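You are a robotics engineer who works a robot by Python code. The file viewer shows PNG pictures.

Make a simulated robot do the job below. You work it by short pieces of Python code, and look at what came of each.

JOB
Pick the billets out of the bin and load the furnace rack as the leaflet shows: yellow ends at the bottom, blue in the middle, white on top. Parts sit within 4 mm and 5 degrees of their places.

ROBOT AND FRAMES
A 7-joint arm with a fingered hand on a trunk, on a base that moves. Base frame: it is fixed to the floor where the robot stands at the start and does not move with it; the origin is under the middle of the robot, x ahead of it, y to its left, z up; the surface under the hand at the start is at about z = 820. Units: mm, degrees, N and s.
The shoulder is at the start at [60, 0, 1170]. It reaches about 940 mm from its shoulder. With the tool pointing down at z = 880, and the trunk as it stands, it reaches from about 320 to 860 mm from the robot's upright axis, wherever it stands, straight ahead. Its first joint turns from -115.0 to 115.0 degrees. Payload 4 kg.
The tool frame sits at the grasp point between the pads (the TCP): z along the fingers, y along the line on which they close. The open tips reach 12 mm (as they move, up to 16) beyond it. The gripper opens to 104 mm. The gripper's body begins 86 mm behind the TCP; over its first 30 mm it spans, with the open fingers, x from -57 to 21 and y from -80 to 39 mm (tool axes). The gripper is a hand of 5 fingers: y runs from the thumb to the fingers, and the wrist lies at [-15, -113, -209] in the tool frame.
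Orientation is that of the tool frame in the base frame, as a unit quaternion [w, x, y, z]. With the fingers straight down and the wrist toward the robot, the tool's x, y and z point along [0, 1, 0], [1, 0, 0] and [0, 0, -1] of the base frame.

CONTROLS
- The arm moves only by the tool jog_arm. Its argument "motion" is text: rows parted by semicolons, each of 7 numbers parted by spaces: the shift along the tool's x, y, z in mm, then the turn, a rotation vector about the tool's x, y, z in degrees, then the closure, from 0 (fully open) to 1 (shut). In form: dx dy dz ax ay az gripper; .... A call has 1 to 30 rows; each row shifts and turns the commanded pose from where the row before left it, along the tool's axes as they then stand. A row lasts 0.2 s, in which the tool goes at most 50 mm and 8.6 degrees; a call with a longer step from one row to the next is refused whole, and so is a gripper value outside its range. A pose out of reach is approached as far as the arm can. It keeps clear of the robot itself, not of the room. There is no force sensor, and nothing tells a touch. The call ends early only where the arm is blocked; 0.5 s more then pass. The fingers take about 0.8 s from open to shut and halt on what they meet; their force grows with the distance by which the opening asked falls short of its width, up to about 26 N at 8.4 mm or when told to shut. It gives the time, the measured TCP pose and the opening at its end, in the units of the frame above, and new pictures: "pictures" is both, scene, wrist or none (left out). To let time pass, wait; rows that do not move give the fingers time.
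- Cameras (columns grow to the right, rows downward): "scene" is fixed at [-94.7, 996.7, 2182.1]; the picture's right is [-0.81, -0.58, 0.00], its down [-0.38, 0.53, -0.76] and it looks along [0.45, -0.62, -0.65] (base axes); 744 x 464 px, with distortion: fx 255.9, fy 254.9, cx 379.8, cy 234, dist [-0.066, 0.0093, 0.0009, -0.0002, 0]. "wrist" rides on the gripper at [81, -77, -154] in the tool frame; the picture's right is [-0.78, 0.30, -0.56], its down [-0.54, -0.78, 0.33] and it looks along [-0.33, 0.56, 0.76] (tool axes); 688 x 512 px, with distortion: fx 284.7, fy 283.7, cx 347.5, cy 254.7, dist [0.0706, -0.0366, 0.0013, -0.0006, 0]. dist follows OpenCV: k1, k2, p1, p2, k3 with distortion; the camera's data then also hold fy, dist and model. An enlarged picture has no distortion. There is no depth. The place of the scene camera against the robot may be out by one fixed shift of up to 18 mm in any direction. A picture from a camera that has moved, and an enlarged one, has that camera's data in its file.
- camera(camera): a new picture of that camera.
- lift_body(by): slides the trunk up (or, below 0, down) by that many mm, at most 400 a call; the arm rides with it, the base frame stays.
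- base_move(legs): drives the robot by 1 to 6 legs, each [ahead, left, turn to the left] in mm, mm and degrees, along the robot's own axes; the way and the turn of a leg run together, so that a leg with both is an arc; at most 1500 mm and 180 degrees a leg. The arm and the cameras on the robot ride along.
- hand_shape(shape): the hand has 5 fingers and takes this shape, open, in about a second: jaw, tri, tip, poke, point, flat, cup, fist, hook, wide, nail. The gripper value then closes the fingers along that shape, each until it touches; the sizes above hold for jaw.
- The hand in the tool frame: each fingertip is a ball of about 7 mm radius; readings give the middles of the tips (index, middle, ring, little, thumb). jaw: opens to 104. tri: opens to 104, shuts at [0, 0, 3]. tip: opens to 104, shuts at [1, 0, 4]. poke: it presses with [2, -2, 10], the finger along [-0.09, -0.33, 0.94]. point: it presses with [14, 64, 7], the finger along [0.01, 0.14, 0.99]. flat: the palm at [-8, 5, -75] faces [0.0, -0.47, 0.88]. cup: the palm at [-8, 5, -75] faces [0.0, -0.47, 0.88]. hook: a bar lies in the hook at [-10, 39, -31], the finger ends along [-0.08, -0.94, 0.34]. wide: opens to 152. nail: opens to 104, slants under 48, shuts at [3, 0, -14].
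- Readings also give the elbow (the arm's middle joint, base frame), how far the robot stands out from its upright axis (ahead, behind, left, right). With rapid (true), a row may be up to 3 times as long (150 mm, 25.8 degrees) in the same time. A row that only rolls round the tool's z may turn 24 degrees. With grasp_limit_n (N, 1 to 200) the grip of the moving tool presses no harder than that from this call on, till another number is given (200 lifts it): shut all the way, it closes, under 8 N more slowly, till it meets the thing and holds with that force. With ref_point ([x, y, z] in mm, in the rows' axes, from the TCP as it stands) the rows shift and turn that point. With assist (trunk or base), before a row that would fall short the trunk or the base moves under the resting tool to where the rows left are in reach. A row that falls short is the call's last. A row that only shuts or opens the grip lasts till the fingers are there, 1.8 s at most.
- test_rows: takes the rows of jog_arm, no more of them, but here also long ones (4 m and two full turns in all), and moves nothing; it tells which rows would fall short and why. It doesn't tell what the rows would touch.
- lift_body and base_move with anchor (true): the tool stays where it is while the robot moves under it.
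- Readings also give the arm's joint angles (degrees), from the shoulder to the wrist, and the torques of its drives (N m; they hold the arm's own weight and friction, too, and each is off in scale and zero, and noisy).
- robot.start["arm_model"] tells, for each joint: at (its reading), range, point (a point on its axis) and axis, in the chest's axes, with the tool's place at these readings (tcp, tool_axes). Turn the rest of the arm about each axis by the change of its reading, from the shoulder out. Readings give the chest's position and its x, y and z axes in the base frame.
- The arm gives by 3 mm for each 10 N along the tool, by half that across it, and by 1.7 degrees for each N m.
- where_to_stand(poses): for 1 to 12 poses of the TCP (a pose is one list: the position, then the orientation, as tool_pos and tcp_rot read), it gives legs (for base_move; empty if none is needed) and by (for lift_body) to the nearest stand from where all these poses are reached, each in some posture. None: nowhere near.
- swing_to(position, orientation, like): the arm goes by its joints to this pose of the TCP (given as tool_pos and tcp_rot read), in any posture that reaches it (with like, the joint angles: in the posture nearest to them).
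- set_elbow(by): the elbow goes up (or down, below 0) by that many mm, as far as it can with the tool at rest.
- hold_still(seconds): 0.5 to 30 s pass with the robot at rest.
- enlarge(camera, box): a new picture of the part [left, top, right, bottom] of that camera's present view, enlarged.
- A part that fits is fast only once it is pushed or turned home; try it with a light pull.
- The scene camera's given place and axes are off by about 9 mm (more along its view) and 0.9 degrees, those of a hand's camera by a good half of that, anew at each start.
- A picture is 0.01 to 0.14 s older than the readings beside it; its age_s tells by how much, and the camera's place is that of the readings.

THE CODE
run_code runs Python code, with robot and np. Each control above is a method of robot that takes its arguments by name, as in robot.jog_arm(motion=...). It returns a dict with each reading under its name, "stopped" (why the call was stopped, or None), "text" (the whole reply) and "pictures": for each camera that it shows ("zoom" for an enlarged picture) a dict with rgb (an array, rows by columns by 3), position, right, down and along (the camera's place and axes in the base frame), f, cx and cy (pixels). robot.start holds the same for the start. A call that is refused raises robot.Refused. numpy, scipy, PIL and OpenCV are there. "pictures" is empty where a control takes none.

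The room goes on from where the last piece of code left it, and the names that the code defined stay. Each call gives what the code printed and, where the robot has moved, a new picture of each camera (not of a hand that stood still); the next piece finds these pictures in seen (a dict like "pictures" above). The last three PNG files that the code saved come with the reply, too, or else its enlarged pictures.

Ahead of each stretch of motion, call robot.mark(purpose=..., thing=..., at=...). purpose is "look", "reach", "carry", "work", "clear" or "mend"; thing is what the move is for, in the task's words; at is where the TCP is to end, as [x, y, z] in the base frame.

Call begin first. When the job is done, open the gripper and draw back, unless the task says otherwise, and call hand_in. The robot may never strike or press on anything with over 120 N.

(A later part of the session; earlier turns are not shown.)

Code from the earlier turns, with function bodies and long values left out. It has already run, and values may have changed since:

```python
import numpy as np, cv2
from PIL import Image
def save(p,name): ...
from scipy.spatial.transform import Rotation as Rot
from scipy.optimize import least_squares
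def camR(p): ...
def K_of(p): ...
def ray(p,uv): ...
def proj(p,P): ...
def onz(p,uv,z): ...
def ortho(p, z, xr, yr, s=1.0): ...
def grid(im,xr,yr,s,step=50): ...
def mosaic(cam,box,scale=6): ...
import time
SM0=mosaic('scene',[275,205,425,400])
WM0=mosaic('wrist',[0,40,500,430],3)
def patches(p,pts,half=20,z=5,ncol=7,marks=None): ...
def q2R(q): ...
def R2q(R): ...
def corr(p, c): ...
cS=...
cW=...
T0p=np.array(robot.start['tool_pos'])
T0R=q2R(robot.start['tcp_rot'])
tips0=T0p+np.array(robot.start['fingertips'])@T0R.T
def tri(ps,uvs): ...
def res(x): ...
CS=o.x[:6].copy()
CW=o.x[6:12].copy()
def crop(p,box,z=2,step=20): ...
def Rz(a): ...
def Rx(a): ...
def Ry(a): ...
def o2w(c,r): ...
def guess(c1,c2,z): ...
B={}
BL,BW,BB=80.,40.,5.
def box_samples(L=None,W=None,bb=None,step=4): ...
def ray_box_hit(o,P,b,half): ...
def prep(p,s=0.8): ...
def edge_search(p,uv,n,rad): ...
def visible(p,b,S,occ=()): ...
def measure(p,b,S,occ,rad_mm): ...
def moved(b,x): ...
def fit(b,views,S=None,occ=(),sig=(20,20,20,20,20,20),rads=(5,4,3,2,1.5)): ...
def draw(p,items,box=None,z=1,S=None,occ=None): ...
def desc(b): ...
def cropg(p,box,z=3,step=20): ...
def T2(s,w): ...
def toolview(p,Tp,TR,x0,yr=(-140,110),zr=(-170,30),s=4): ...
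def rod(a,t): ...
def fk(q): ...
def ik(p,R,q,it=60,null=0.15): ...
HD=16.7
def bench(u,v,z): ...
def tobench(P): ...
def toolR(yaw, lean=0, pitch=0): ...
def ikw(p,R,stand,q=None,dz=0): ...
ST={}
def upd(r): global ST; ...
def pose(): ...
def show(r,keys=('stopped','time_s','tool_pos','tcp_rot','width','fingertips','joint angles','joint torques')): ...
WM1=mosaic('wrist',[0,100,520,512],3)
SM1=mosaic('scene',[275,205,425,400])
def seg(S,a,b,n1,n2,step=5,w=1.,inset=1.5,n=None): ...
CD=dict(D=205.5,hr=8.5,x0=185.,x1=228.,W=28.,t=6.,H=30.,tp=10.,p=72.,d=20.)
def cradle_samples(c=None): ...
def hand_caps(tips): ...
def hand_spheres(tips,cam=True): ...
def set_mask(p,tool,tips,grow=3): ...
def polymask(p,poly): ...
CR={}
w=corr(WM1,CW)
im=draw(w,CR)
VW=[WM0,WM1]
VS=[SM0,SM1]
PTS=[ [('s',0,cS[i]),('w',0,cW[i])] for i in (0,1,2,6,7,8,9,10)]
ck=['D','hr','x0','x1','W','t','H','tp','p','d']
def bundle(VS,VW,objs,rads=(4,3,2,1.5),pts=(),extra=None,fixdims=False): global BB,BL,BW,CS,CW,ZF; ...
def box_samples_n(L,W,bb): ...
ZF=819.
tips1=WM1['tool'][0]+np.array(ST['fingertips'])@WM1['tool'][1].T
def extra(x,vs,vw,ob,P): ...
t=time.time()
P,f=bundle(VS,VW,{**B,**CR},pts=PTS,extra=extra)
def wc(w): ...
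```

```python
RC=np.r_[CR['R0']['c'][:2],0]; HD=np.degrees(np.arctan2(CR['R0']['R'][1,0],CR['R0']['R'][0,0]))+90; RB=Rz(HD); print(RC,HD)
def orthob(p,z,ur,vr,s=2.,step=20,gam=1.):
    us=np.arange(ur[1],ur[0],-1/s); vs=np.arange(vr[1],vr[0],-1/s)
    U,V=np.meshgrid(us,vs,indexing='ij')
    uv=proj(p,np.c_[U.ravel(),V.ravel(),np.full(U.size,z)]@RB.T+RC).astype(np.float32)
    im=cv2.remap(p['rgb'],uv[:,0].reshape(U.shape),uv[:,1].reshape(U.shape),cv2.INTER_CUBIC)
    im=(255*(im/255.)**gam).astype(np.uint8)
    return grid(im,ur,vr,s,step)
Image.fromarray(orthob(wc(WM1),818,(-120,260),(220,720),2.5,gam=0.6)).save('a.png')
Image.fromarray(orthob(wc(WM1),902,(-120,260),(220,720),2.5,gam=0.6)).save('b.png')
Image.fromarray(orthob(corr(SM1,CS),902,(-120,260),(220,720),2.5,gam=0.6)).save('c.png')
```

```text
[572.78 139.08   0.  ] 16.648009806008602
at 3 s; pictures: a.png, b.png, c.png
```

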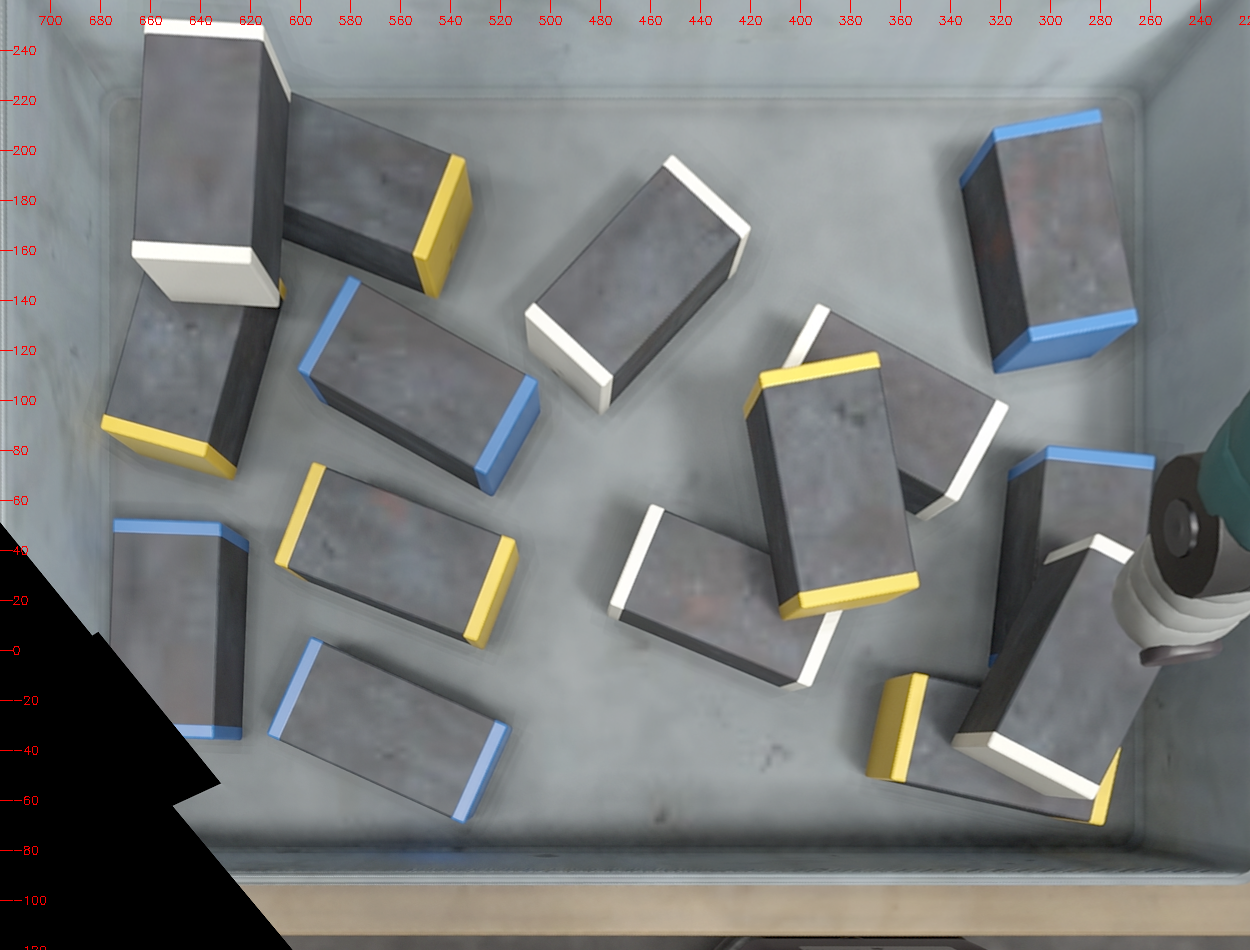

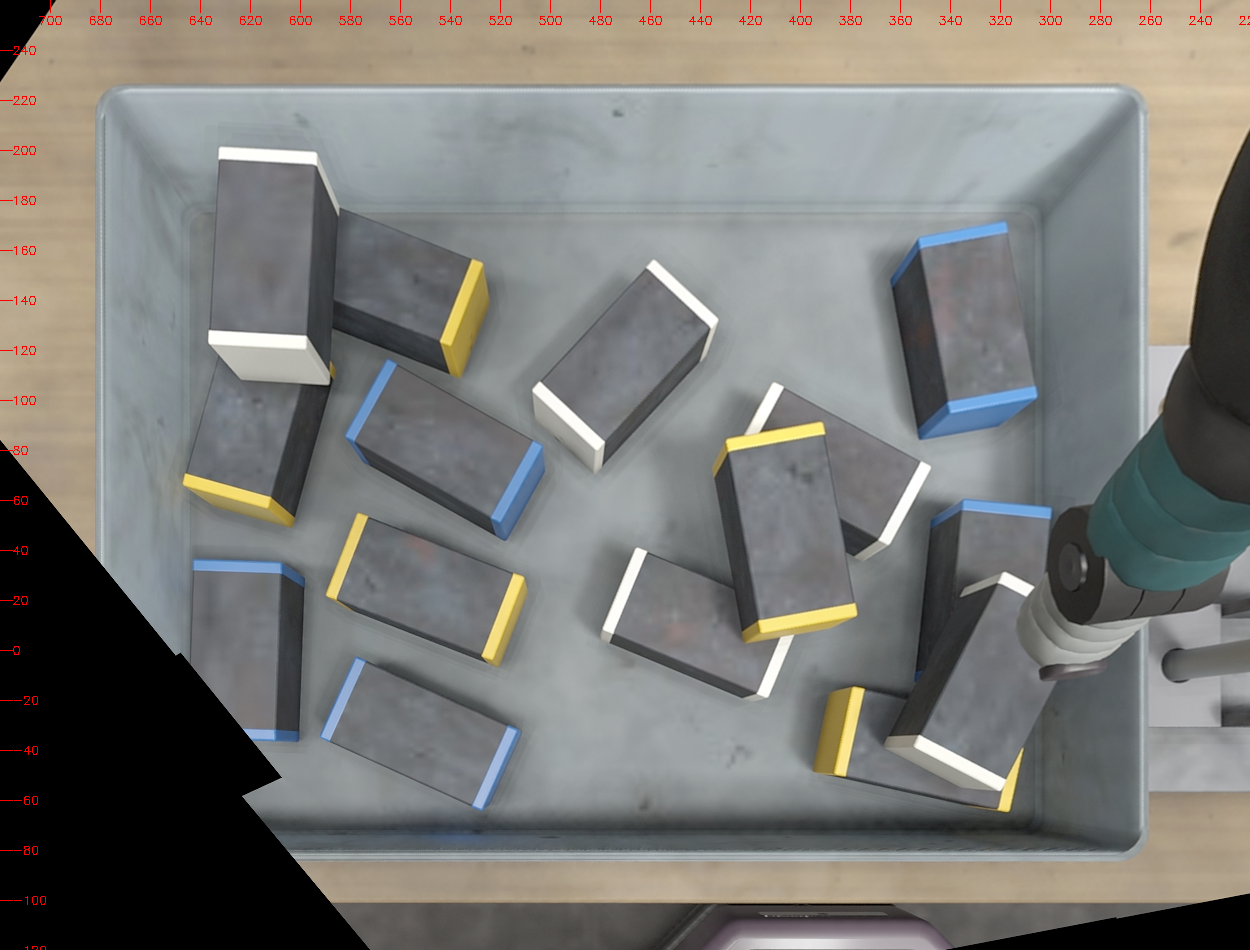

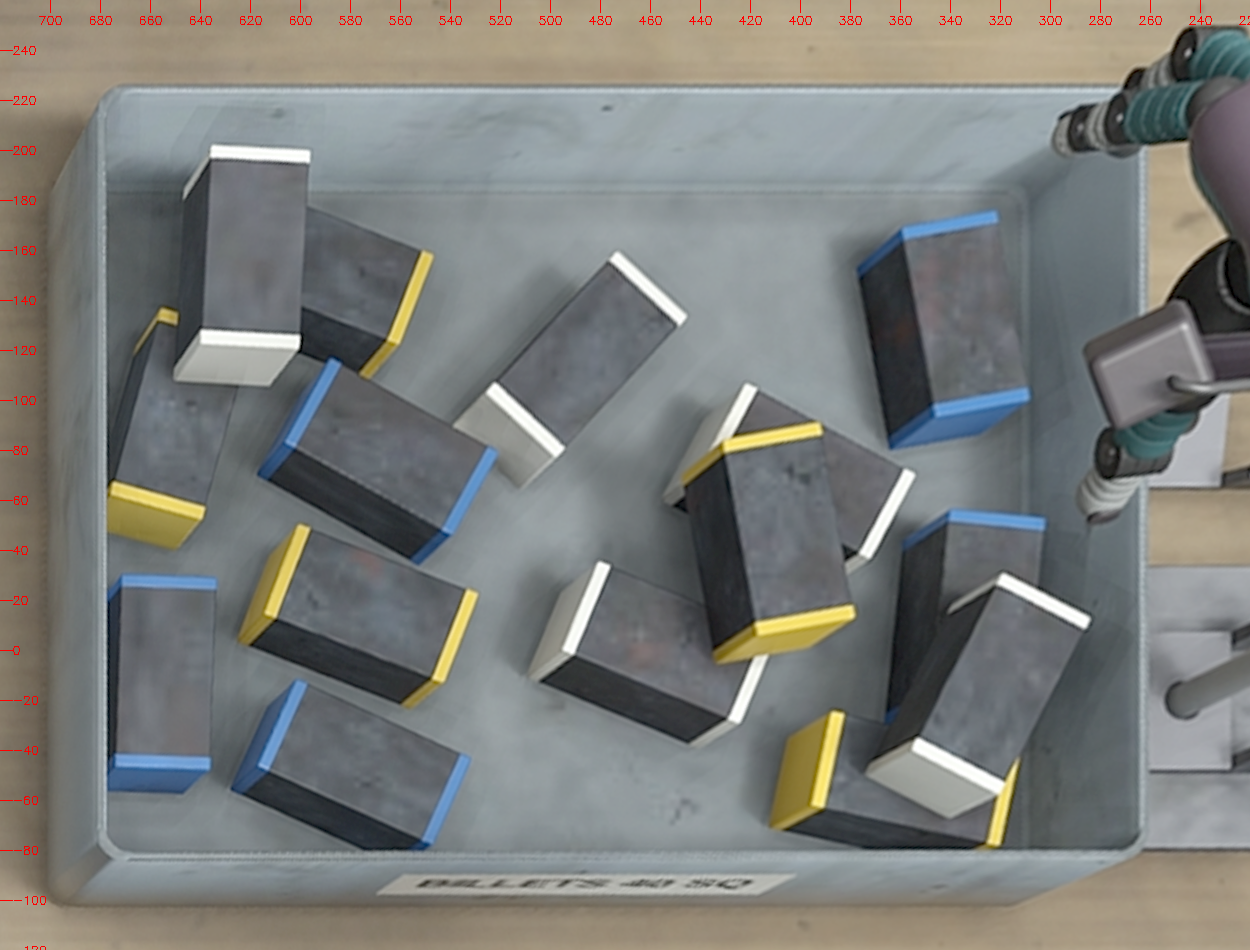

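```python
w=wc(WM1); p_,R_=WM1['tool']
for uv,x0 in (((1315,515),-27),((1335,495),-27),((1035,835),8),((1208,355),16),((1160,373),14),((1240,680),0),((1120,810),0)):
    d=ray(w,uv)[0]@R_; o=(w['position']-p_)@R_; print(uv,o+d*(x0-o[0])/d[0])
TIPS_OPEN=np.array(ST['fingertips'])
def tips_at(wd):
    t=TIPS_OPEN.copy(); d=(102-wd)/2; t[[0,1],1]-=d; t[4,1]+=d; return t
def bbox(u,v,z): return dict(c=bench(np.mean(u),np.mean(v),np.mean(z)),R=RB,half=np.array([np.ptp(u),np.ptp(v),np.ptp(z)])/2)
def sd_box(P,b):
    q=np.abs((P-b['c'])@b['R'])-b.get('half',np.array([40,20,20.])); return np.linalg.norm(np.maximum(q,0),axis=1)+np.minimum(q.max(1),0)
def sd_cyl(P,b):
    q=np.c_[np.linalg.norm(P[:,:2]-b['xy'],axis=1)-b['r'],np.abs(P[:,2]-np.mean(b['z']))-np.ptp(b['z'])/2]; return np.linalg.norm(np.maximum(q,0),axis=1)+np.minimum(q.max(1),0)
FIX={'floor':bbox((-82,226),(261,681),(800,818)),'table':bbox((-113,560),(-440,900),(780,815)),'wN':bbox((-83,-78.5),(261,681),(815,903)),'wF':bbox((222,226),(261,681),(815,903)),'wR':bbox((-82,226),(261,265),(815,903)),'wL':bbox((-82,226),(677,681),(815,903)),
 'plate':bbox((-60,60),(-238,238),(815,824.5)),'postL':dict(xy=bench(0,205,0)[:2],r=7,z=(820,1027)),'postR':dict(xy=bench(0,-205,0)[:2],r=7,z=(820,1027)),'tray':bbox((115,305),(-112,112),(815,826))}
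a_,b_,c_=np.array([894,351.4,819.]),np.array([1016,-55,819.]),np.array([1157.9,-8.4,1080.]); e1=(b_-a_)/np.linalg.norm(b_-a_); e2=c_-b_; e2-=e1*(e2@e1); L2=np.linalg.norm(e2); e2/=L2
FIX['leaflet']=dict(c=(a_+c_)/2,R=np.c_[e1,e2,np.cross(e1,e2)],half=np.array([np.linalg.norm(b_-a_)/2,L2/2,2]))
def cradle_boxes(k,b):
    o={}
    def add(n,c,h,R=np.eye(3)): o[k+n]=dict(c=b['c']+b['R']@np.array(c,float),R=b['R']@R,half=np.array(h,float))
    for sy in(-1,1):
        add('r%d'%sy,(0,sy*26,5),(185,3,5))
        for i,x in enumerate((-180,-108,-36,36,108,180)):
            add('t%d%d'%(sy,i),(x*(0.97 if abs(x)>170 else 1),sy*26,15),(11 if abs(x)>170 else 16,3,15)); 
            if abs(x)<170: add('u%d%d'%(sy,i),(x,sy*26,10),(26,3,10))
        add('e%d'%sy,(sy*205,0,4),(20,29,4))
    return o
SC1=corr(SM1,CS)
tops=[(488.2,273.6),(530,226.3),(759.7,240.6),(810,216.2)]
SP={'S%d'%(i+1):dict(xy=onz(SC1,t,897)[0,:2],r=15,z=(815,897)) for i,t in enumerate(tops)}
print({k:tobench(np.r_[v['xy'],0]) for k,v in SP.items()})
def world(skip=(),extra={}):
    o=dict(FIX); o.update(SP); o.update(B)
    for k in CR:
        if k not in skip: o.update(cradle_boxes(k,CR[k]))
    o.update(extra)
    return {k:v for k,v in o.items() if k not in skip}
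def clear(sp,poses,obs,n=2):
    P=np.vstack([sp[:,:3]@R.T+p for p,R in poses]); r=np.tile(sp[:,3],len(poses)); out=[]
    for k,b in obs.items():
        d=(sd_cyl(P,b) if 'xy' in b else sd_box(P,b))-r; i=d.argmin(); out.append((round(float(d[i]),1),k,i//len(sp),sp[i%len(sp),:3].round(0).tolist()))
    return sorted(out)[:n]
ZT=[862.3,862.3+90,862.3+180]
def slot(t,i): return dict(c=bench(0,144-72*i,ZT[t]),R=RB@Rx(45))
def byaw(b,flip=0):
    y=np.degrees(np.arctan2(b['R'][1,0],b['R'][0,0])); y=(y+50)%180-50; return y-180*flip
def grasp_pose(b,yaw,lean,pitch=0,off=(1,0,-5)):
    R=toolR(yaw,lean,pitch); return b['c']+R@np.array(off,float),R
UP=np.array([0,0,1.])
sp=hand_spheres(tips_at(92))
for i in range(5):
    for name,nb in (('right full',range(i+1,5)),('left full',range(i))):
        ex={'n%d'%j:slot(0,j) for j in nb}; obs=world(extra=ex)
        print(i,name,[(l,)+clear(sp,[(grasp_pose(slot(0,i),HD,l)[0]+UP*h,toolR(HD,l)) for h in (0,10,25,50,80,120)],obs,1)[0][:2] for l in (-45,-30,-20,-10,0,10,20,30,45)])
```

```text
(1315, 515) [-27.    30.98 -28.35]
(1335, 495) [-27.    34.64 -33.53]
(1035, 835) [  8.   -52.56 -17.78]
(1208, 355) [ 16.    41.46 -36.86]
(1160, 373) [ 14.    51.14 -13.32]
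(1240, 680) [  0.   -25.48 -51.15]
(1120, 810) [  0.   -45.4  -28.12]
{'S1': array([ 270.62, -159.81,    0.  ]), 'S2': array([ 256.58, -253.04,    0.  ]), 'S3': array([ -20.17, -320.46,    0.  ]), 'S4': array([ -66.38, -383.17,    0.  ])}
0 right full [(-45, -22.8, 'n1'), (-30, -10.0, 'n1'), (-20, -0.7, 'n1'), (-10, 9.2, 'n1'), (0, 19.5, 'n1'), (10, 15.7, 'postL'), (20, -0.7, 'postL'), (30, -15.9, 'postL'), (45, -20.1, 'postL')]
0 left full [(-45, 0.3, 'R0t11'), (-30, 12.8, 'R0t11'), (-20, 21.6, 'R0t11'), (-10, 21.9, 'R0t11'), (0, 21.3, 'R0t10'), (10, 15.7, 'postL'), (20, -0.7, 'postL'), (30, -15.9, 'postL'), (45, -20.1, 'postL')]
1 right full [(-45, -22.8, 'n2'), (-30, -10.0, 'n2'), (-20, -0.7, 'n2'), (-10, 9.2, 'n2'), (0, 19.5, 'n2'), (10, 20.9, 'R0t11'), (20, 20.5, 'R0t11'), (30, 20.0, 'R0t11'), (45, -7.8, 'wN')]
1 left full [(-45, 0.3, 'R0t12'), (-30, 12.8, 'R0t12'), (-20, 21.6, 'R0t12'), (-10, 21.9, 'R0t12'), (0, 21.4, 'R0t11'), (10, 20.9, 'R0t11'), (20, 20.5, 'R0t11'), (30, 20.0, 'R0t11'), (45, -7.8, 'wN')]
2 right full [(-45, -22.8, 'n3'), (-30, -10.0, 'n3'), (-20, -0.7, 'n3'), (-10, 9.2, 'n3'), (0, 19.5, 'n3'), (10, 20.9, 'R0t12'), (20, 20.5, 'R0t12'), (30, 20.0, 'R0t12'), (45, 18.9, 'R0t12')]
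2 left full [(-45, 0.2, 'R0t13'), (-30, 12.8, 'R0t13'), (-20, 21.6, 'R0t13'), (-10, 21.9, 'R0t13'), (0, 21.4, 'R0t12'), (10, 20.9, 'R0t12'), (20, 20.5, 'R0t12'), (30, 20.0, 'R0t12'), (45, 8.7, 'n1')]
3 right full [(-45, -22.8, 'n4'), (-30, -10.0, 'n4'), (-20, -0.7, 'n4'), (-10, 9.2, 'n4'), (0, 19.5, 'n4'), (10, 20.9, 'R0t13'), (20, 20.5, 'R0t13'), (30, 20.0, 'R0t13'), (45, 18.8, 'R0t13')]
3 left full [(-45, 0.2, 'R0t14'), (-30, 12.8, 'R0t14'), (-20, 21.6, 'R0t14'), (-10, 21.9, 'R0t14'), (0, 21.4, 'R0t13'), (10, 20.9, 'R0t13'), (20, 20.5, 'R0t13'), (30, 20.0, 'R0t13'), (45, 8.7, 'n2')]
4 right full [(-45, -17.4, 'postR'), (-30, -19.3, 'postR'), (-20, -19.2, 'postR'), (-10, -17.4, 'postR'), (0, -0.8, 'postR'), (10, 11.1, 'postR'), (20, 20.1, 'postR'), (30, 20.0, 'R0t14'), (45, 18.8, 'R0t14')]
4 left full [(-45, -17.4, 'postR'), (-30, -19.3, 'postR'), (-20, -19.2, 'postR'), (-10, -17.4, 'postR'), (0, -0.8, 'postR'), (10, 11.1, 'postR'), (20, 20.1, 'postR'), (30, 20.0, 'R0t14'), (45, 8.7, 'n3')]
at 3 s; pictures: none, as the robot has not moved
```

```python
def hand_caps(tips):
    tips=np.array(tips,float); C=[]
    def chain(P,r):
        for i in range(len(P)-1): C.append((np.array(P[i],float),np.array(P[i+1],float),r[i],r[i+1]))
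    for i,(P,o) in enumerate((([(10,32,-70),(9,46,-37),(8,54,-14)],(7.6,58.1,3)),([(-10,38,-74),(-10,64,-42),(-10,64,-17)],(-9.6,59.5,3.7)))):
        d=tips[i]-o; chain([P[0],P[1]+0.4*d,P[2]+0.75*d,tips[i]],[11,10,8.5,7])
    for i,x in((2,-28),(3,-45)):
        if tips[i][2]<-40: chain([(x,34,-72),(x+1,28,-32-6*(i-2)),(x+2,4,-35-5*(i-2)),tips[i]],[11,10,8.5,7])
        else: chain([(x,38,-72),(x,42+0.35*tips[i][1],tips[i][2]-42),tips[i]],[11,10,7])
    d=tips[4]-(0,-58.5,2); chain([(0,-22,-74),np.array((0,-33,-48))+0.3*d,np.array((0,-54,-18))+0.75*d,tips[4]+(0,-1,-4),tips[4]],[19,15,10,8.5,7])
    for x in(8,-10,-28,-44): chain([(x*0.7-5,-50,-125),(x,30,-76)],[17,14])
    chain([(-15,-66,-146),(-15,-113,-209)],[42,48])
    return C
sp=hand_spheres(tips_at(92))
def pick_table(k,gone,leans=(-25,-15,-5,0,10,20,30,40),flip=0,wd=92,pitch=0):
    sp=hand_spheres(tips_at(wd)); obs=world(skip=list(gone)+[k,'floor','table']); y=byaw(B[k],flip); out=[]
    for l in leans:
        p,R=grasp_pose(B[k],y,l,pitch); c=clear(sp,[(p+UP*h,R) for h in (0,8,16,25,40,60,90)],obs,1)[0]
        out.append('%d:%.0f %s'%(l,c[0],c[1]))
    print(k,'yaw %.0f'%y,' | '.join(out))
for l in (-30,-25,-15,0,15,25,45):
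    p,R=grasp_pose(B['Y1'],byaw(B['Y1']),l); print(l,clear(sp[sp[:,2]<-25],[(p,R)],{'s':B['Y1']},1))
gone=[]
for k in ['Y1','W2','Y5','Y4','Y2','W1','Y3','B3','B5','B4','B1','B2','W3','W4','W5']:
    pick_table(k,gone); gone.append(k)
pick_table('Y2',['Y1']); pick_table('Y2',['Y1'],flip=1); pick_table('Y3',['Y1','W1'],flip=1)
```

```text
-30 [(-0.9, 's', np.int64(0), [-0.0, -43.0, -30.0])]
-25 [(0.4, 's', np.int64(0), [-0.0, -43.0, -30.0])]
-15 [(2.3, 's', np.int64(0), [-0.0, -43.0, -30.0])]
0 [(3.3, 's', np.int64(0), [-0.0, -43.0, -30.0])]
15 [(0.8, 's', np.int64(0), [8.0, 47.0, -26.0])]
25 [(-1.1, 's', np.int64(0), [8.0, 47.0, -26.0])]
45 [(-4.7, 's', np.int64(0), [-0.0, -43.0, -30.0])]
Y1 yaw 27 -25:10 W5 | -15:11 W5 | -5:13 W5 | 0:14 W5 | 10:14 W5 | 20:12 W5 | 30:11 W5 | 40:9 W5
W2 yaw 14 -25:-10 wF | -15:-10 wF | -5:-10 wF | 0:-10 wF | 10:-10 wF | 20:-10 wF | 30:-10 wF | 40:-10 wF
Y5 yaw 85 -25:-12 wF | -15:-12 wF | -5:-11 wF | 0:-12 wF | 10:-4 wF | 20:5 wF | 30:6 Y4 | 40:-2 Y4
Y4 yaw 1 -25:-9 B3 | -15:0 B3 | -5:6 B5 | 0:6 B5 | 10:5 wL | 20:-6 wL | 30:-17 wL | 40:-16 wL
Y2 yaw 86 -25:-9 B3 | -15:0 B3 | -5:4 B5 | 0:4 B5 | 10:4 B5 | 20:3 B5 | 30:2 B5 | 40:-2 B5
W1 yaw -11 -25:-10 wR | -15:-4 wR | -5:4 wR | 0:8 wR | 10:10 wN | 20:11 wN | 30:10 B2 | 40:9 B2
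Y3 yaw 95 -25:-19 postL | -15:-35 postL | -5:-14 postL | 0:1 postL | 10:4 wN | 20:-8 wN | 30:-19 wN | 40:-17 wN
B3 yaw 77 -25:11 W3 | -15:16 W3 | -5:20 W3 | 0:22 W3 | 10:24 W3 | 20:25 W3 | 30:8 wN | 40:-16 wN
B5 yaw 15 -25:-2 B4 | -15:5 B4 | -5:15 B4 | 0:15 wL | 10:3 wL | 20:-9 wL | 30:-19 wL | 40:-16 wL
B4 yaw 82 -25:17 wN | -15:16 wN | -5:15 wN | 0:14 wN | 10:6 wN | 20:-5 wN | 30:-16 wN | 40:-18 wN
B1 yaw 27 -25:-13 wR | -15:-12 wR | -5:-8 wR | 0:-4 wR | 10:-2 wF | 20:-1 wF | 30:1 wF | 40:2 wF
B2 yaw 11 -25:-12 wR | -15:-11 wR | -5:-9 wR | 0:-9 wR | 10:-11 wR | 20:-2 wR | 30:3 W5 | 40:-3 W5
W3 yaw -26 -25:-8 W5 | -15:2 W5 | -5:12 W5 | 0:18 W5 | 10:28 W5 | 20:25 wF | 30:17 wF | 40:1 wL
W4 yaw 85 -25:5 W5 | -15:13 W5 | -5:23 W5 | 0:28 W5 | 10:39 W5 | 20:43 wN | 30:28 wN | 40:9 wN
W5 yaw 78 -25:26 wR | -15:40 wR | -5:32 postL | 0:29 postL | 10:32 postL | 20:34 wN | 30:9 wN | 40:-7 wN
Y2 yaw 86 -25:-9 B3 | -15:0 B3 | -5:4 B5 | 0:4 B5 | 10:4 B5 | 20:3 B5 | 30:2 B5 | 40:-2 B5
Y2 yaw -94 -25:-9 B4 | -15:0 B4 | -5:7 B5 | 0:8 B5 | 10:9 B5 | 20:10 B5 | 30:10 wF | 40:-21 wF
Y3 yaw -85 -25:-12 wN | -15:-12 wN | -5:-10 wN | 0:-10 wN | 10:-11 wN | 20:-6 wR | 30:-8 wR | 40:-9 wR
at 3 s; pictures: none, as the robot has not moved
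```

```python
GRIP=[0.0]
def gw(wd): return float(np.clip(1-wd/102.,0,1))
def plan(wps,start=None,smooth=2.0,g0=None):
    # wps: (p,R,grip or None,mm per row[,deg per row])
    p,R=start or pose(); g=GRIP[0] if g0 is None else g0
    T=[0.];Ps=[p];Rs=[R];Gs=[g]
    for w in wps:
        v=w[3] if len(w)>3 else 45; om=w[4] if len(w)>4 else 7.8
        d=np.linalg.norm(w[0]-Ps[-1]); a=np.degrees(np.linalg.norm(Rot.from_matrix(w[1]@Rs[-1].T).as_rotvec()))
        T.append(T[-1]+max(d/v,a/om,0.05)); Ps.append(np.array(w[0],float)); Rs.append(w[1]); Gs.append(Gs[-1] if w[2] is None else w[2])
    from scipy.spatial.transform import Slerp
    sl=Slerp(T,Rot.from_matrix(np.array(Rs))); Ps=np.array(Ps)
    tot=T[-1]+smooth; n=int(np.ceil(tot-1e-6)); out=[]
    for i in range(1,n+1):
        ts=np.clip(i*tot/n-np.linspace(0,smooth,9),0,T[-1])
        out.append((np.array([np.interp(ts,T,Ps[:,k]).mean() for k in range(3)]),sl(ts).mean().as_matrix(),float(np.interp(ts,T,Gs).mean())))
    return (p,R),out
def rows_of(start,path):
    p,R=start; rows=[]
    for q,S,g in path:
        rows.append(' '.join('%.3f'%x for x in (*(R.T@(q-p)),*np.degrees(Rot.from_matrix(R.T@S).as_rotvec()),g))); p,R=q,S
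    return rows
def held_spheres(h):
    pts=np.array([[x,y,z] for x in np.linspace(-37,37,9) for y in(-17,0,17) for z in(-17,0,17)],float)
    return np.c_[pts@h['R'].T+h['c'],np.full(len(pts),3.)]
def check(start,path,skip=(),held=None,wd=None,n=3,tips=None):
    poses=[]; prev=start
    for q,S,g in path:
        poses+=[((prev[0]+q)/2,S),(q,S)]; prev=(q,S)
    sp=hand_spheres(tips if tips is not None else tips_at(wd or 102*(1-path[-1][2])))
    if held is not None: sp=np.vstack([sp,held])
    c=clear(sp,poses,world(skip=skip),n); return [(a,b,int(i)//2,s) for a,b,i,s in c]
LOG=[]
def run(start,path,test=True,**kw):
    rows=rows_of(start,path)
    for i in range(0,len(rows),30):
        m='; '.join(rows[i:i+30])
        if test and i==0:
            t=robot.test_rows(motion=m)
            if 'short' in t['text'] and 'no row' not in t['text'].lower(): print('TEST:',t['text'])
        r=upd(robot.jog_arm(motion=m,**kw))
        if r['stopped']: break
    GRIP[0]=path[-1][2]; p,R=pose(); LOG.append((path[-1],(p,R)))
    print('t=%.1f rows=%d stopped=%s pos=%s err=%s %s deg width=%s q=%s'%(r['time_s'],len(rows),r['stopped'],p,(p-path[-1][0]).round(1),np.degrees(Rot.from_matrix(R@path[-1][1].T).as_rotvec()).round(1),r['width'],np.round(r['joint angles']).astype(int).tolist()))
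    return r
OFF=(1,0,-9)
def grasp_pose(b,yaw,lean,pitch=0,h=8,dx=1,dy=0):
    # tips (3 mm past the TCP) meet the end faces h mm short of their middle
    R=toolR(yaw,lean,pitch); return b['c']+R@np.array([dx,dy,-3-h],float),R
gp,gR=grasp_pose(B['Y1'],byaw(B['Y1']),22)
s,path=plan([(gp+UP*55,gR,gw(98),45)])
print(check(s,path)); print(robot.test_rows(motion='; '.join(rows_of(s,path)))['text'])
robot.mark(purpose='reach',thing='yellow billet',at=gp.tolist())
r=run(s,path,test=False); print(r['text'])
```

```text
[(35.4, 'Y1', 6, [8.0, 56.0, 3.0]), (61.3, 'W1', 6, [-0.0, -56.0, 2.0]), (72.1, 'W5', 6, [8.0, 56.0, 3.0])]
every row is in reach
fingertips at the last pose, as now bent (base frame): [[552.0, 573.0, 937.0], [560.0, 559.0, 943.0], [498.0, 535.0, 1001.0], [501.0, 526.0, 1008.0], [450.0, 514.0, 941.0]]
t=6.0 rows=7 stopped=None pos=[504.1 541.2 942.5] err=[ 0.6 -2.3  0.3] [-0.1  0.1 -0. ] deg width=96.6 q=[-66, 49, -41, 107, -36, 10, 60]
time_s: 6.0
tool_pos: [504.1, 541.2, 942.5]
tcp_rot: [0.162, 0.515, 0.836, -0.101]
width: 96.6
shape: tri
fingertips: [[8.0, 56.2, 3.1], [-8.9, 56.4, 4.0], [-24.7, -7.7, -55.1], [-37.0, -9.4, -61.6], [-0.1, -58.3, 2.7]]
joint angles: [-65.9, 48.6, -40.8, 107.0, -35.9, 9.9, 59.5]
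joint torques: [-0.64, -15.95, -4.89, -4.28, -0.15, -0.09, 0.08]
elbow: [141.8, 483.0, 1401.0]
joints allow a turn about the tool's z of: [170.0, -210.0]
trunk travel left (down, up): [-750.0, 240.0]
robot x, y, heading: [54.5, 209.2, 16.8]
stands out: [603.0, 276.0, 316.0, 276.0]
chest position: [52.9, 207.8, 1170.9]
chest axes: [[0.9582, 0.286, -0.0012], [-0.286, 0.9582, -0.0018], [0.0006, 0.0021, 1.0]]
at 6 s; pictures: scene, wrist
```

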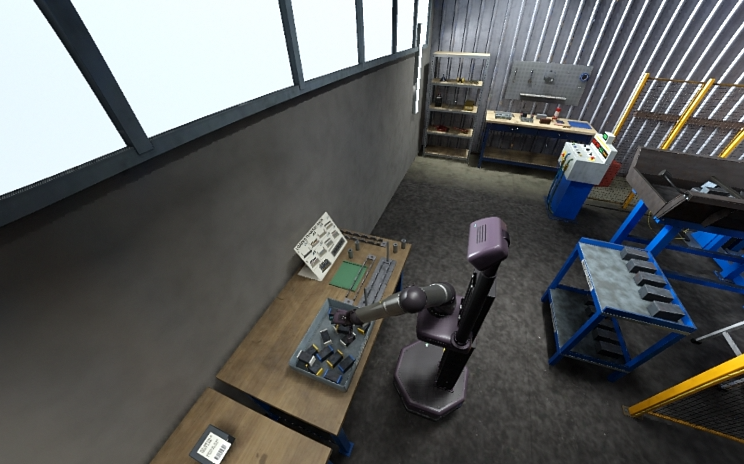

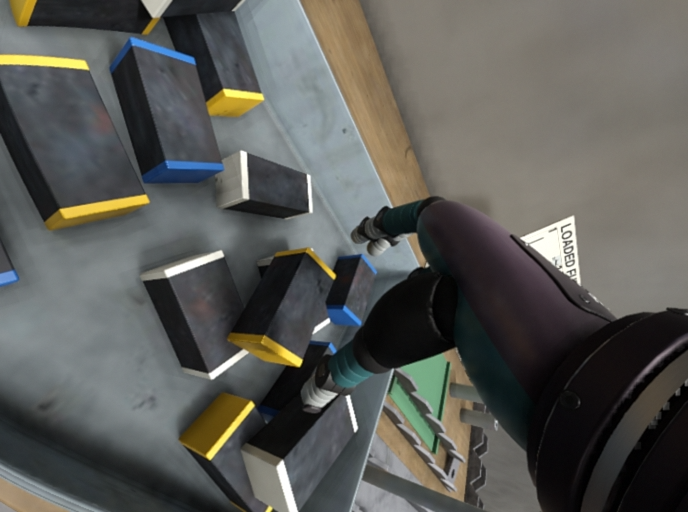

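```python
def wview(box=(0,0,520,512),scale=2):
    w=mosaic('wrist',list(box),scale); w['tool']=pose(); w['tips']=np.array(ST['fingertips']); set_mask(w,w['tool'],ST['fingertips']); return w
WM2=wview(); VW.append(WM2)
p,R=WM2['tool']; print((WM2['position']-p)@R)
P,f=bundle(VS,VW,{**B,**CR},pts=PTS,extra=extra,rads=(3,2,1.5))
print(CS,CW,[w['dv'] for w in VW]); print(BL,BW,BB,ZF); print(P[[5,7]]); print(f[-10:])
for k in ('Y1','Y2','W2'): print(k,desc(B[k]))
print(desc(CR['R0']))
im=draw(wc(WM2),{**B,**CR}); im[WM2['mask']]//=2; Image.fromarray(im).save('a.png')
print(proj(wc(WM2),p+WM2['tips']@R.T))
Image.fromarray(patches(WM2,proj(wc(WM2),p+WM2['tips'][[0,1,4]]@R.T),half=50,z=4,ncol=3)).save('b.png')
```

```text
[  82.75  -76.85 -152.99]
edges 11834 med 0.2590294019493924
[-3.65 -9.1   5.2  -0.47 -0.79  0.22] [ 1.35  1.47 -1.56 -0.41 -0.39  0.11] [array([ 0.09,  0.05, -0.07, -0.  , -0.02,  0.11]), array([ 0.48, -0.51,  0.22, -0.06,  0.02, -0.03]), array([-0.5 ,  0.54, -0.24,  0.  , -0.05, -0.07])]
79.62769031438044 39.30267795436132 5.102422089720536 819.5367850208363
[[ 512.85  337.23 1027.46]
 [ 589.45 -321.72  815.07]]
[ 0.23  0.05  0.49 -0.93  0.76 -0.01 -0.67  0.02 -0.14 -0.99]
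Y1 c=[505.1 540.2 878.6] yaw=26.7 pitch=0.0 roll=-0.1
Y2 c=[444.6 683.  839.1] yaw=-94.6 pitch=-0.0 roll=0.0
W2 c=[552.6 777.7 878.6] yaw=13.5 pitch=0.0 roll=0.0
c=[571.5 140.7 825.5] yaw=-73.4 pitch=-0.0 roll=0.0
[[784.03 516.36]
 [815.32 540.46]
 [942.67 680.76]
 [993.42 704.22]
 [695.95 836.81]]
at 6 s; pictures: a.png, b.png
```

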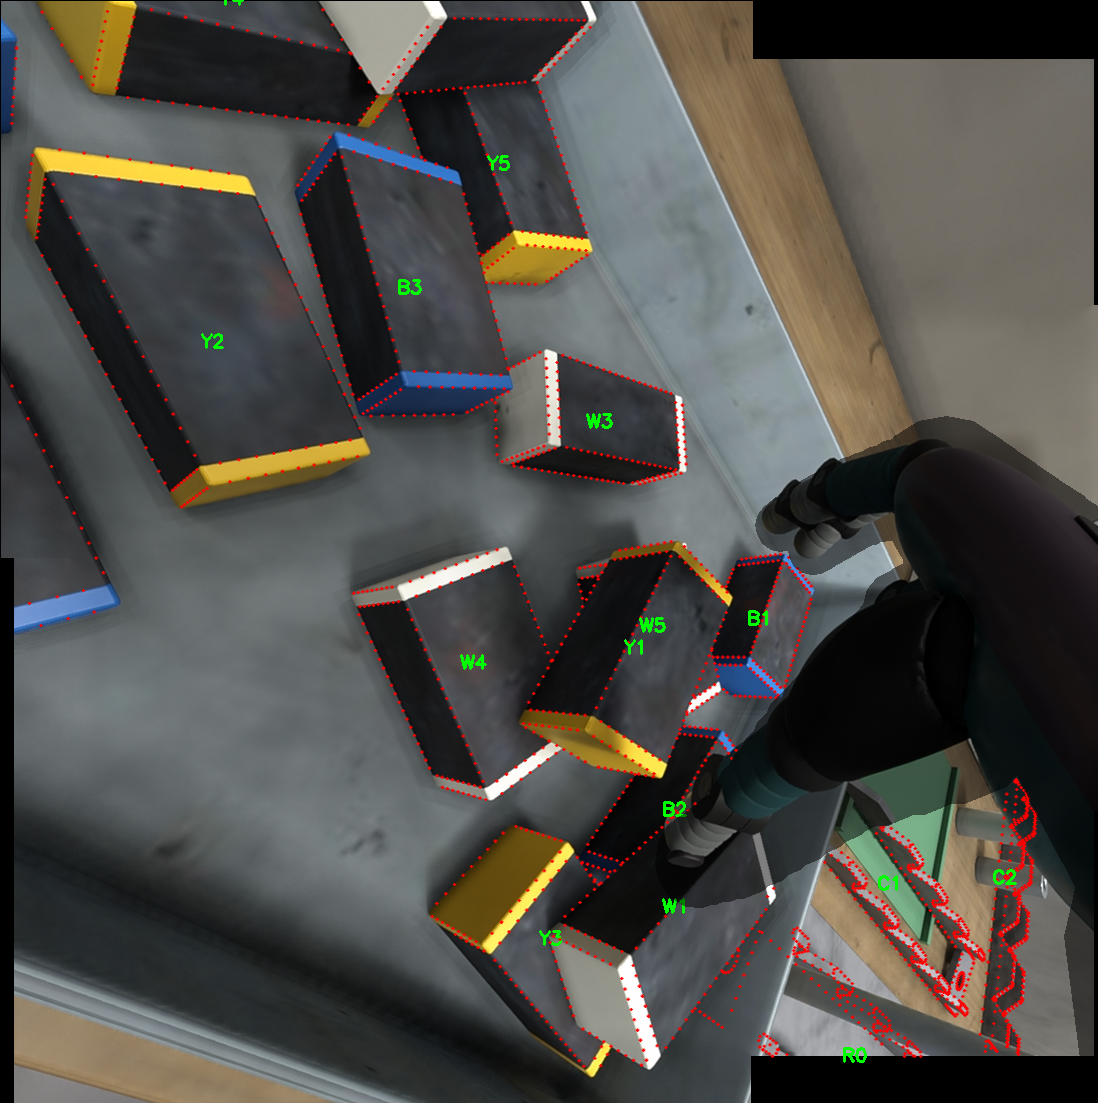

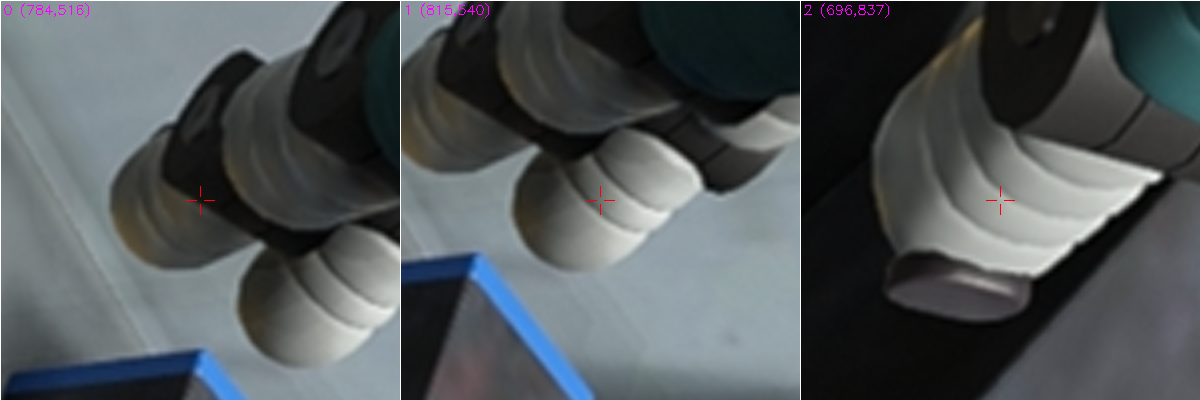

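```python
def camtool():
    ps=[];Rs=[]
    for w in VW:
        c=wc(w); p,R=w['tool']; ps.append((c['position']-p)@R); Rs.append(R.T@camR(c))
    return np.array(ps),Rot.from_matrix(np.array(Rs))
ps,Rs=camtool(); print(ps); print((Rs*Rs.mean().inv()).as_rotvec(degrees=True))
TCp=ps.mean(0); TCR=Rs.mean().as_matrix()
def tool_from_cam(c):
    R=camR(c)@TCR.T; return np.array(c['position'])-R@TCp,R
def in_tool(w):
    q=dict(w); q['position']=TCp; q['right'],q['down'],q['along']=TCR.T; return q
WM0['tips']=np.array(robot.start['fingertips']); WM1['tips']=TIPS_OPEN
def tip_overlay(w,idx=(0,1,4)):
    q=in_tool(w); out=[]
    for i in idx:
        c=w['tips'][i]; v=c-TCp; v/=np.linalg.norm(v); e1=np.cross(v,[0,0,1]);e1/=np.linalg.norm(e1);e2=np.cross(v,e1); a=np.linspace(0,2*np.pi,40)
        uv=proj(q,c+7*(np.outer(np.cos(a),e1)+np.outer(np.sin(a),e2))); u=proj(q,c)[0]; h=w['f']/14; z=150/h
        im=crop(q,[u[0]-h,u[1]-h,u[0]+h,u[1]+h],z); im=cv2.resize(im,(300,300))
        for x in (uv-u+h)*z: cv2.circle(im,(int(x[0]),int(x[1])),1,(255,0,0),-1)
        out.append(im)
    return np.hstack(out)
Image.fromarray(np.vstack([tip_overlay(w) for w in VW])).save('a.png'); print(TCp)
```

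```text
[[  81.74  -79.06 -154.62]
 [  79.39  -78.26 -154.39]
 [  81.61  -79.16 -154.17]]
[[-0.05 -0.03  0.11]
 [ 0.06  0.02 -0.08]
 [-0.01  0.02 -0.03]]
[  80.91  -78.83 -154.4 ]
at 6 s; pictures: a.png
```

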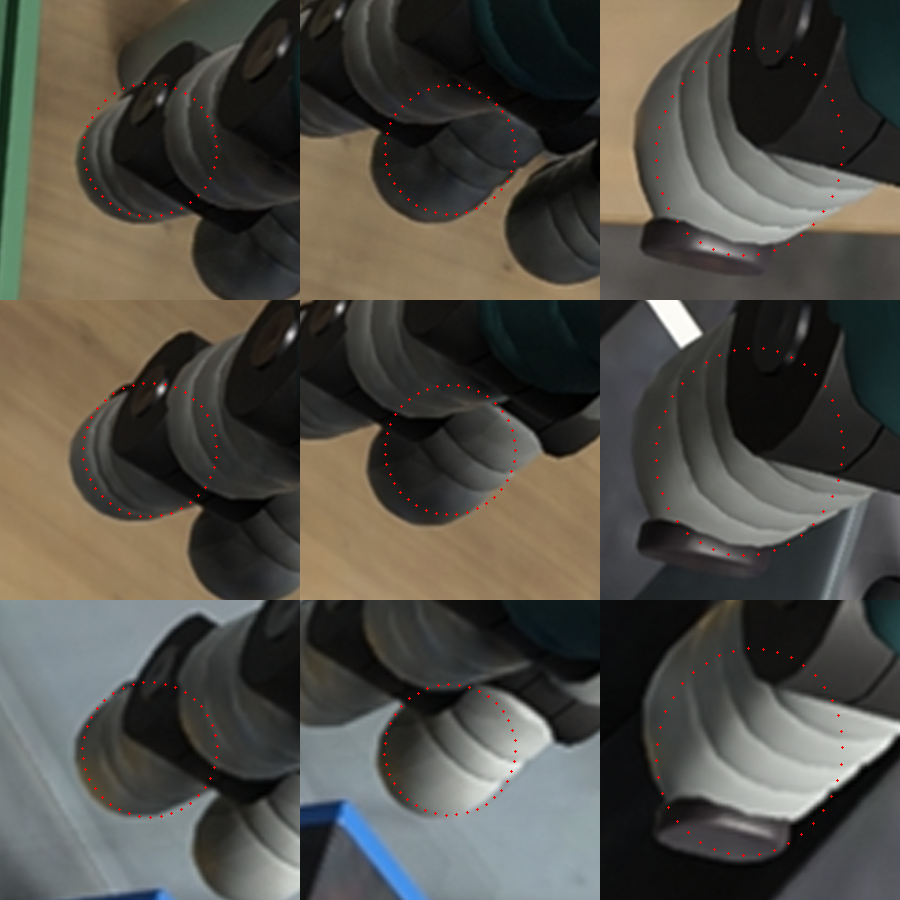

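```python
TCp=TCp+0.8*TCR[:,0]-0.3*TCR[:,1]
RC=np.r_[CR['R0']['c'][:2],0]; HD=np.degrees(np.arctan2(CR['R0']['R'][1,0],CR['R0']['R'][0,0]))+90; RB=Rz(HD)
def locate(w,objs,rads=(4,2.5,1.5),occ=None,sig=(1.2,1.2,1.2,.25,.25,.25)):
    prep(w); x=np.zeros(6); Sb=box_samples_n(BL,BW,BB); occ=occ if occ is not None else {k:b for k,b in objs.items() if 'S' not in b}
    occl=list(occ.items())+[(k,FIX[k]) for k in('wN','wF','wR','wL','leaflet')]
    for rad in rads:
        v=corr(w,CW+x); Ps=[];U=[];N=[];Wt=[]
        for k,b in objs.items():
            S=b.get('S',Sb); m=measure(v,b,S,[q for j,q in occl if j!=k],rad)
            if m is not None and len(m['idx'])>5:
                Ps.append(S[m['idx'],:3]@b['R'].T+b['c']);U.append(m['uv']);N.append(m['n']);Wt.append(m['w']/max(0.6,0.3*m['ppm']))
        Ps=np.vstack(Ps);U=np.vstack(U);N=np.vstack(N);Wt=np.concatenate(Wt)
        ef=lambda x:((proj(corr(w,CW+x),Ps)-U)*N).sum(1)*Wt
        x=least_squares(lambda x:np.r_[(lambda e:np.sign(e)*np.sqrt(np.log1p(e*e))*0.5)(ef(x)),x/np.array(sig)],x).x
    w['dv']=x; e=ef(x); T=tool_from_cam(wc(w)); w['T']=T
    print('locate n=%d med=%.2f in=%.2f dv=%s tool-reading=%s %s'%(len(e),np.median(np.abs(e)),np.mean(np.abs(e)<1),x,T[0]-w['tool'][0],Rot.from_matrix(T[1]@w['tool'][1].T).as_rotvec(degrees=True)))
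    return T
T=locate(WM2,{**B,**CR})
gp,gR=grasp_pose(B['Y1'],byaw(B['Y1']),22,dx=0.5,dy=0.7)
s,path=plan([(gp+UP*20,gR,None,25),(gp,gR,None,14)],start=T)
print(check(s,path,wd=97))
r=run(s,path)
def grip(g,n=1,**kw):
    r=upd(robot.jog_arm(motion='; '.join(['0 0 0 0 0 0 %.3f'%g]*n),**kw)); GRIP[0]=g; print('grip t=%.1f'%r['time_s'],r['width'],r['fingertips'],r['tool_pos'],r['stopped']); return r
print(r['fingertips'])
r=grip(1.0)
w=wview((200,130,480,470),3); w1=w; save(w,'a.png')
```

```text
locate n=2095 med=0.38 in=0.85 dv=[-0.5   0.55 -0.24  0.01 -0.05 -0.07] tool-reading=[-1.06  0.44 -1.19] [0.01 0.01 0.03]
[(3.3, 'Y1', 4, [-0.0, -52.0, -18.0]), (18.4, 'W5', 4, [8.0, 56.0, 3.0]), (20.7, 'W4', 4, [-0.0, -56.0, 2.0])]
t=7.5 rows=5 stopped=None pos=[504.6 544.9 891.3] err=[0.9 0.2 2.7] [-0.1  0.1  0.1] deg width=96.6 q=[-67, 58, -42, 105, -33, 4, 64]
[[8.0, 56.2, 3.1], [-8.9, 56.4, 4.0], [-24.7, -7.7, -55.1], [-37.0, -9.4, -61.6], [0.5, -59.5, 0.8]]
grip t=8.9 80.0 [[9.2, 41.5, 3.4], [-9.0, 42.3, 3.7], [-24.9, -6.4, -58.0], [-36.1, -8.4, -64.3], [0.1, -47.7, 3.8]] [504.7, 544.7, 890.8] None
at 9 s; pictures: scene, wrist, a.png
```

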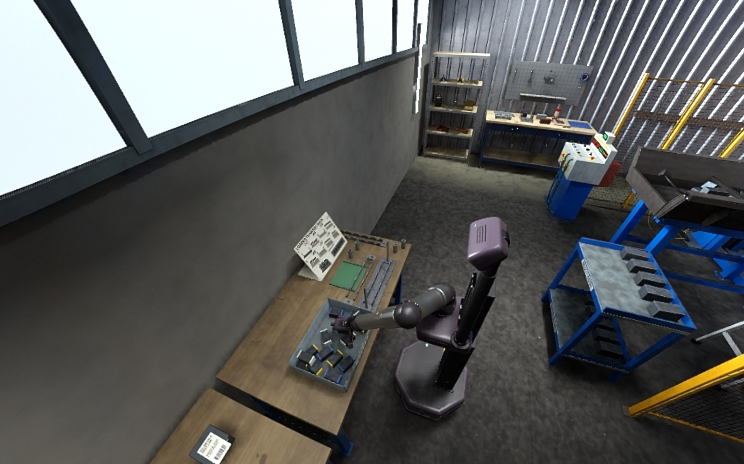

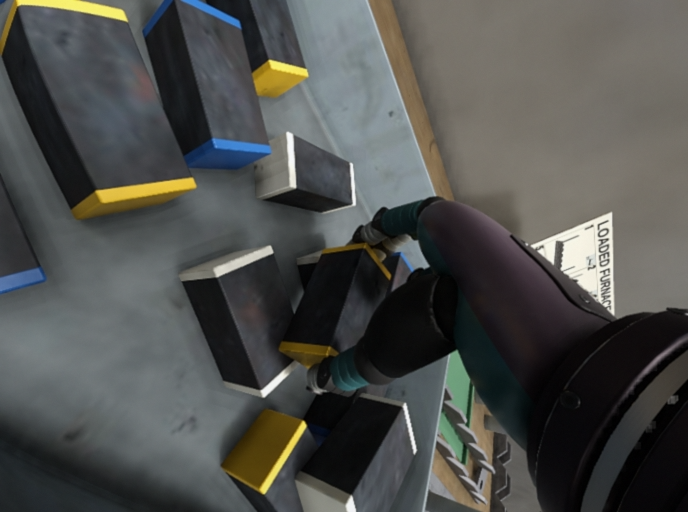

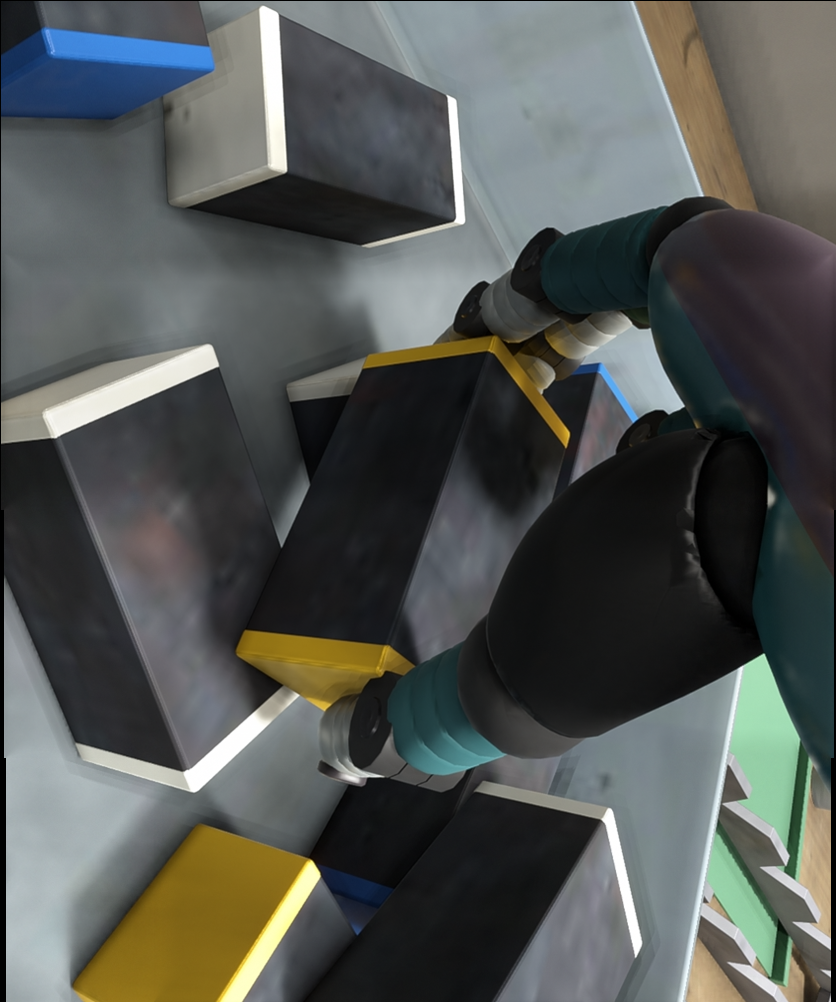

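```python
w=wview()
T=locate(w,{k:b for k,b in {**B,**CR}.items() if k!='Y1'},occ=B)
b,q=fit(B['Y1'],[wc(w)],S=box_samples_n(BL,BW,BB),sig=(5,5,5,5,5,5)); print(desc(b),q,'was',desc(B['Y1']))
def rel(b,T): return dict(c=(b['c']-T[0])@T[1],R=T[1].T@b['R'])
def hdesc(h):
    a=h['R'][:,0]*np.sign(h['R'][1,0]); z=max([s*h['R'][:,i] for i in(1,2) for s in(-1,1)],key=lambda v:-v[2])
    return 'c=%s axis off x %.1f z %.1f deg, roll %.1f'%(h['c'].round(1),np.degrees(np.arcsin(a[0])),np.degrees(np.arcsin(a[2])),np.degrees(np.arctan2(-z[0],-z[2])))
print(hdesc(rel(b,T)), T[0]-gp)
Image.fromarray(draw(wc(w),{'Y1':b})).save('a.png')
```

```text
locate n=1465 med=0.39 in=0.85 dv=[-0.91  0.88  0.63  0.01  0.    0.02] tool-reading=[-1.63  0.24 -2.29] [ 0.05  0.09 -0.05]
c=[505.2 540.2 878.8] yaw=26.9 pitch=0.2 roll=-1.2 (83, 0.32, 0.92) was c=[505.1 540.2 878.6] yaw=26.7 pitch=0.0 roll=-0.1
c=[-1.2 -0.2 11. ] axis off x 0.1 z -0.3 deg, roll 20.8 [-0.62  0.29 -0.1 ]
at 9 s; pictures: a.png
```

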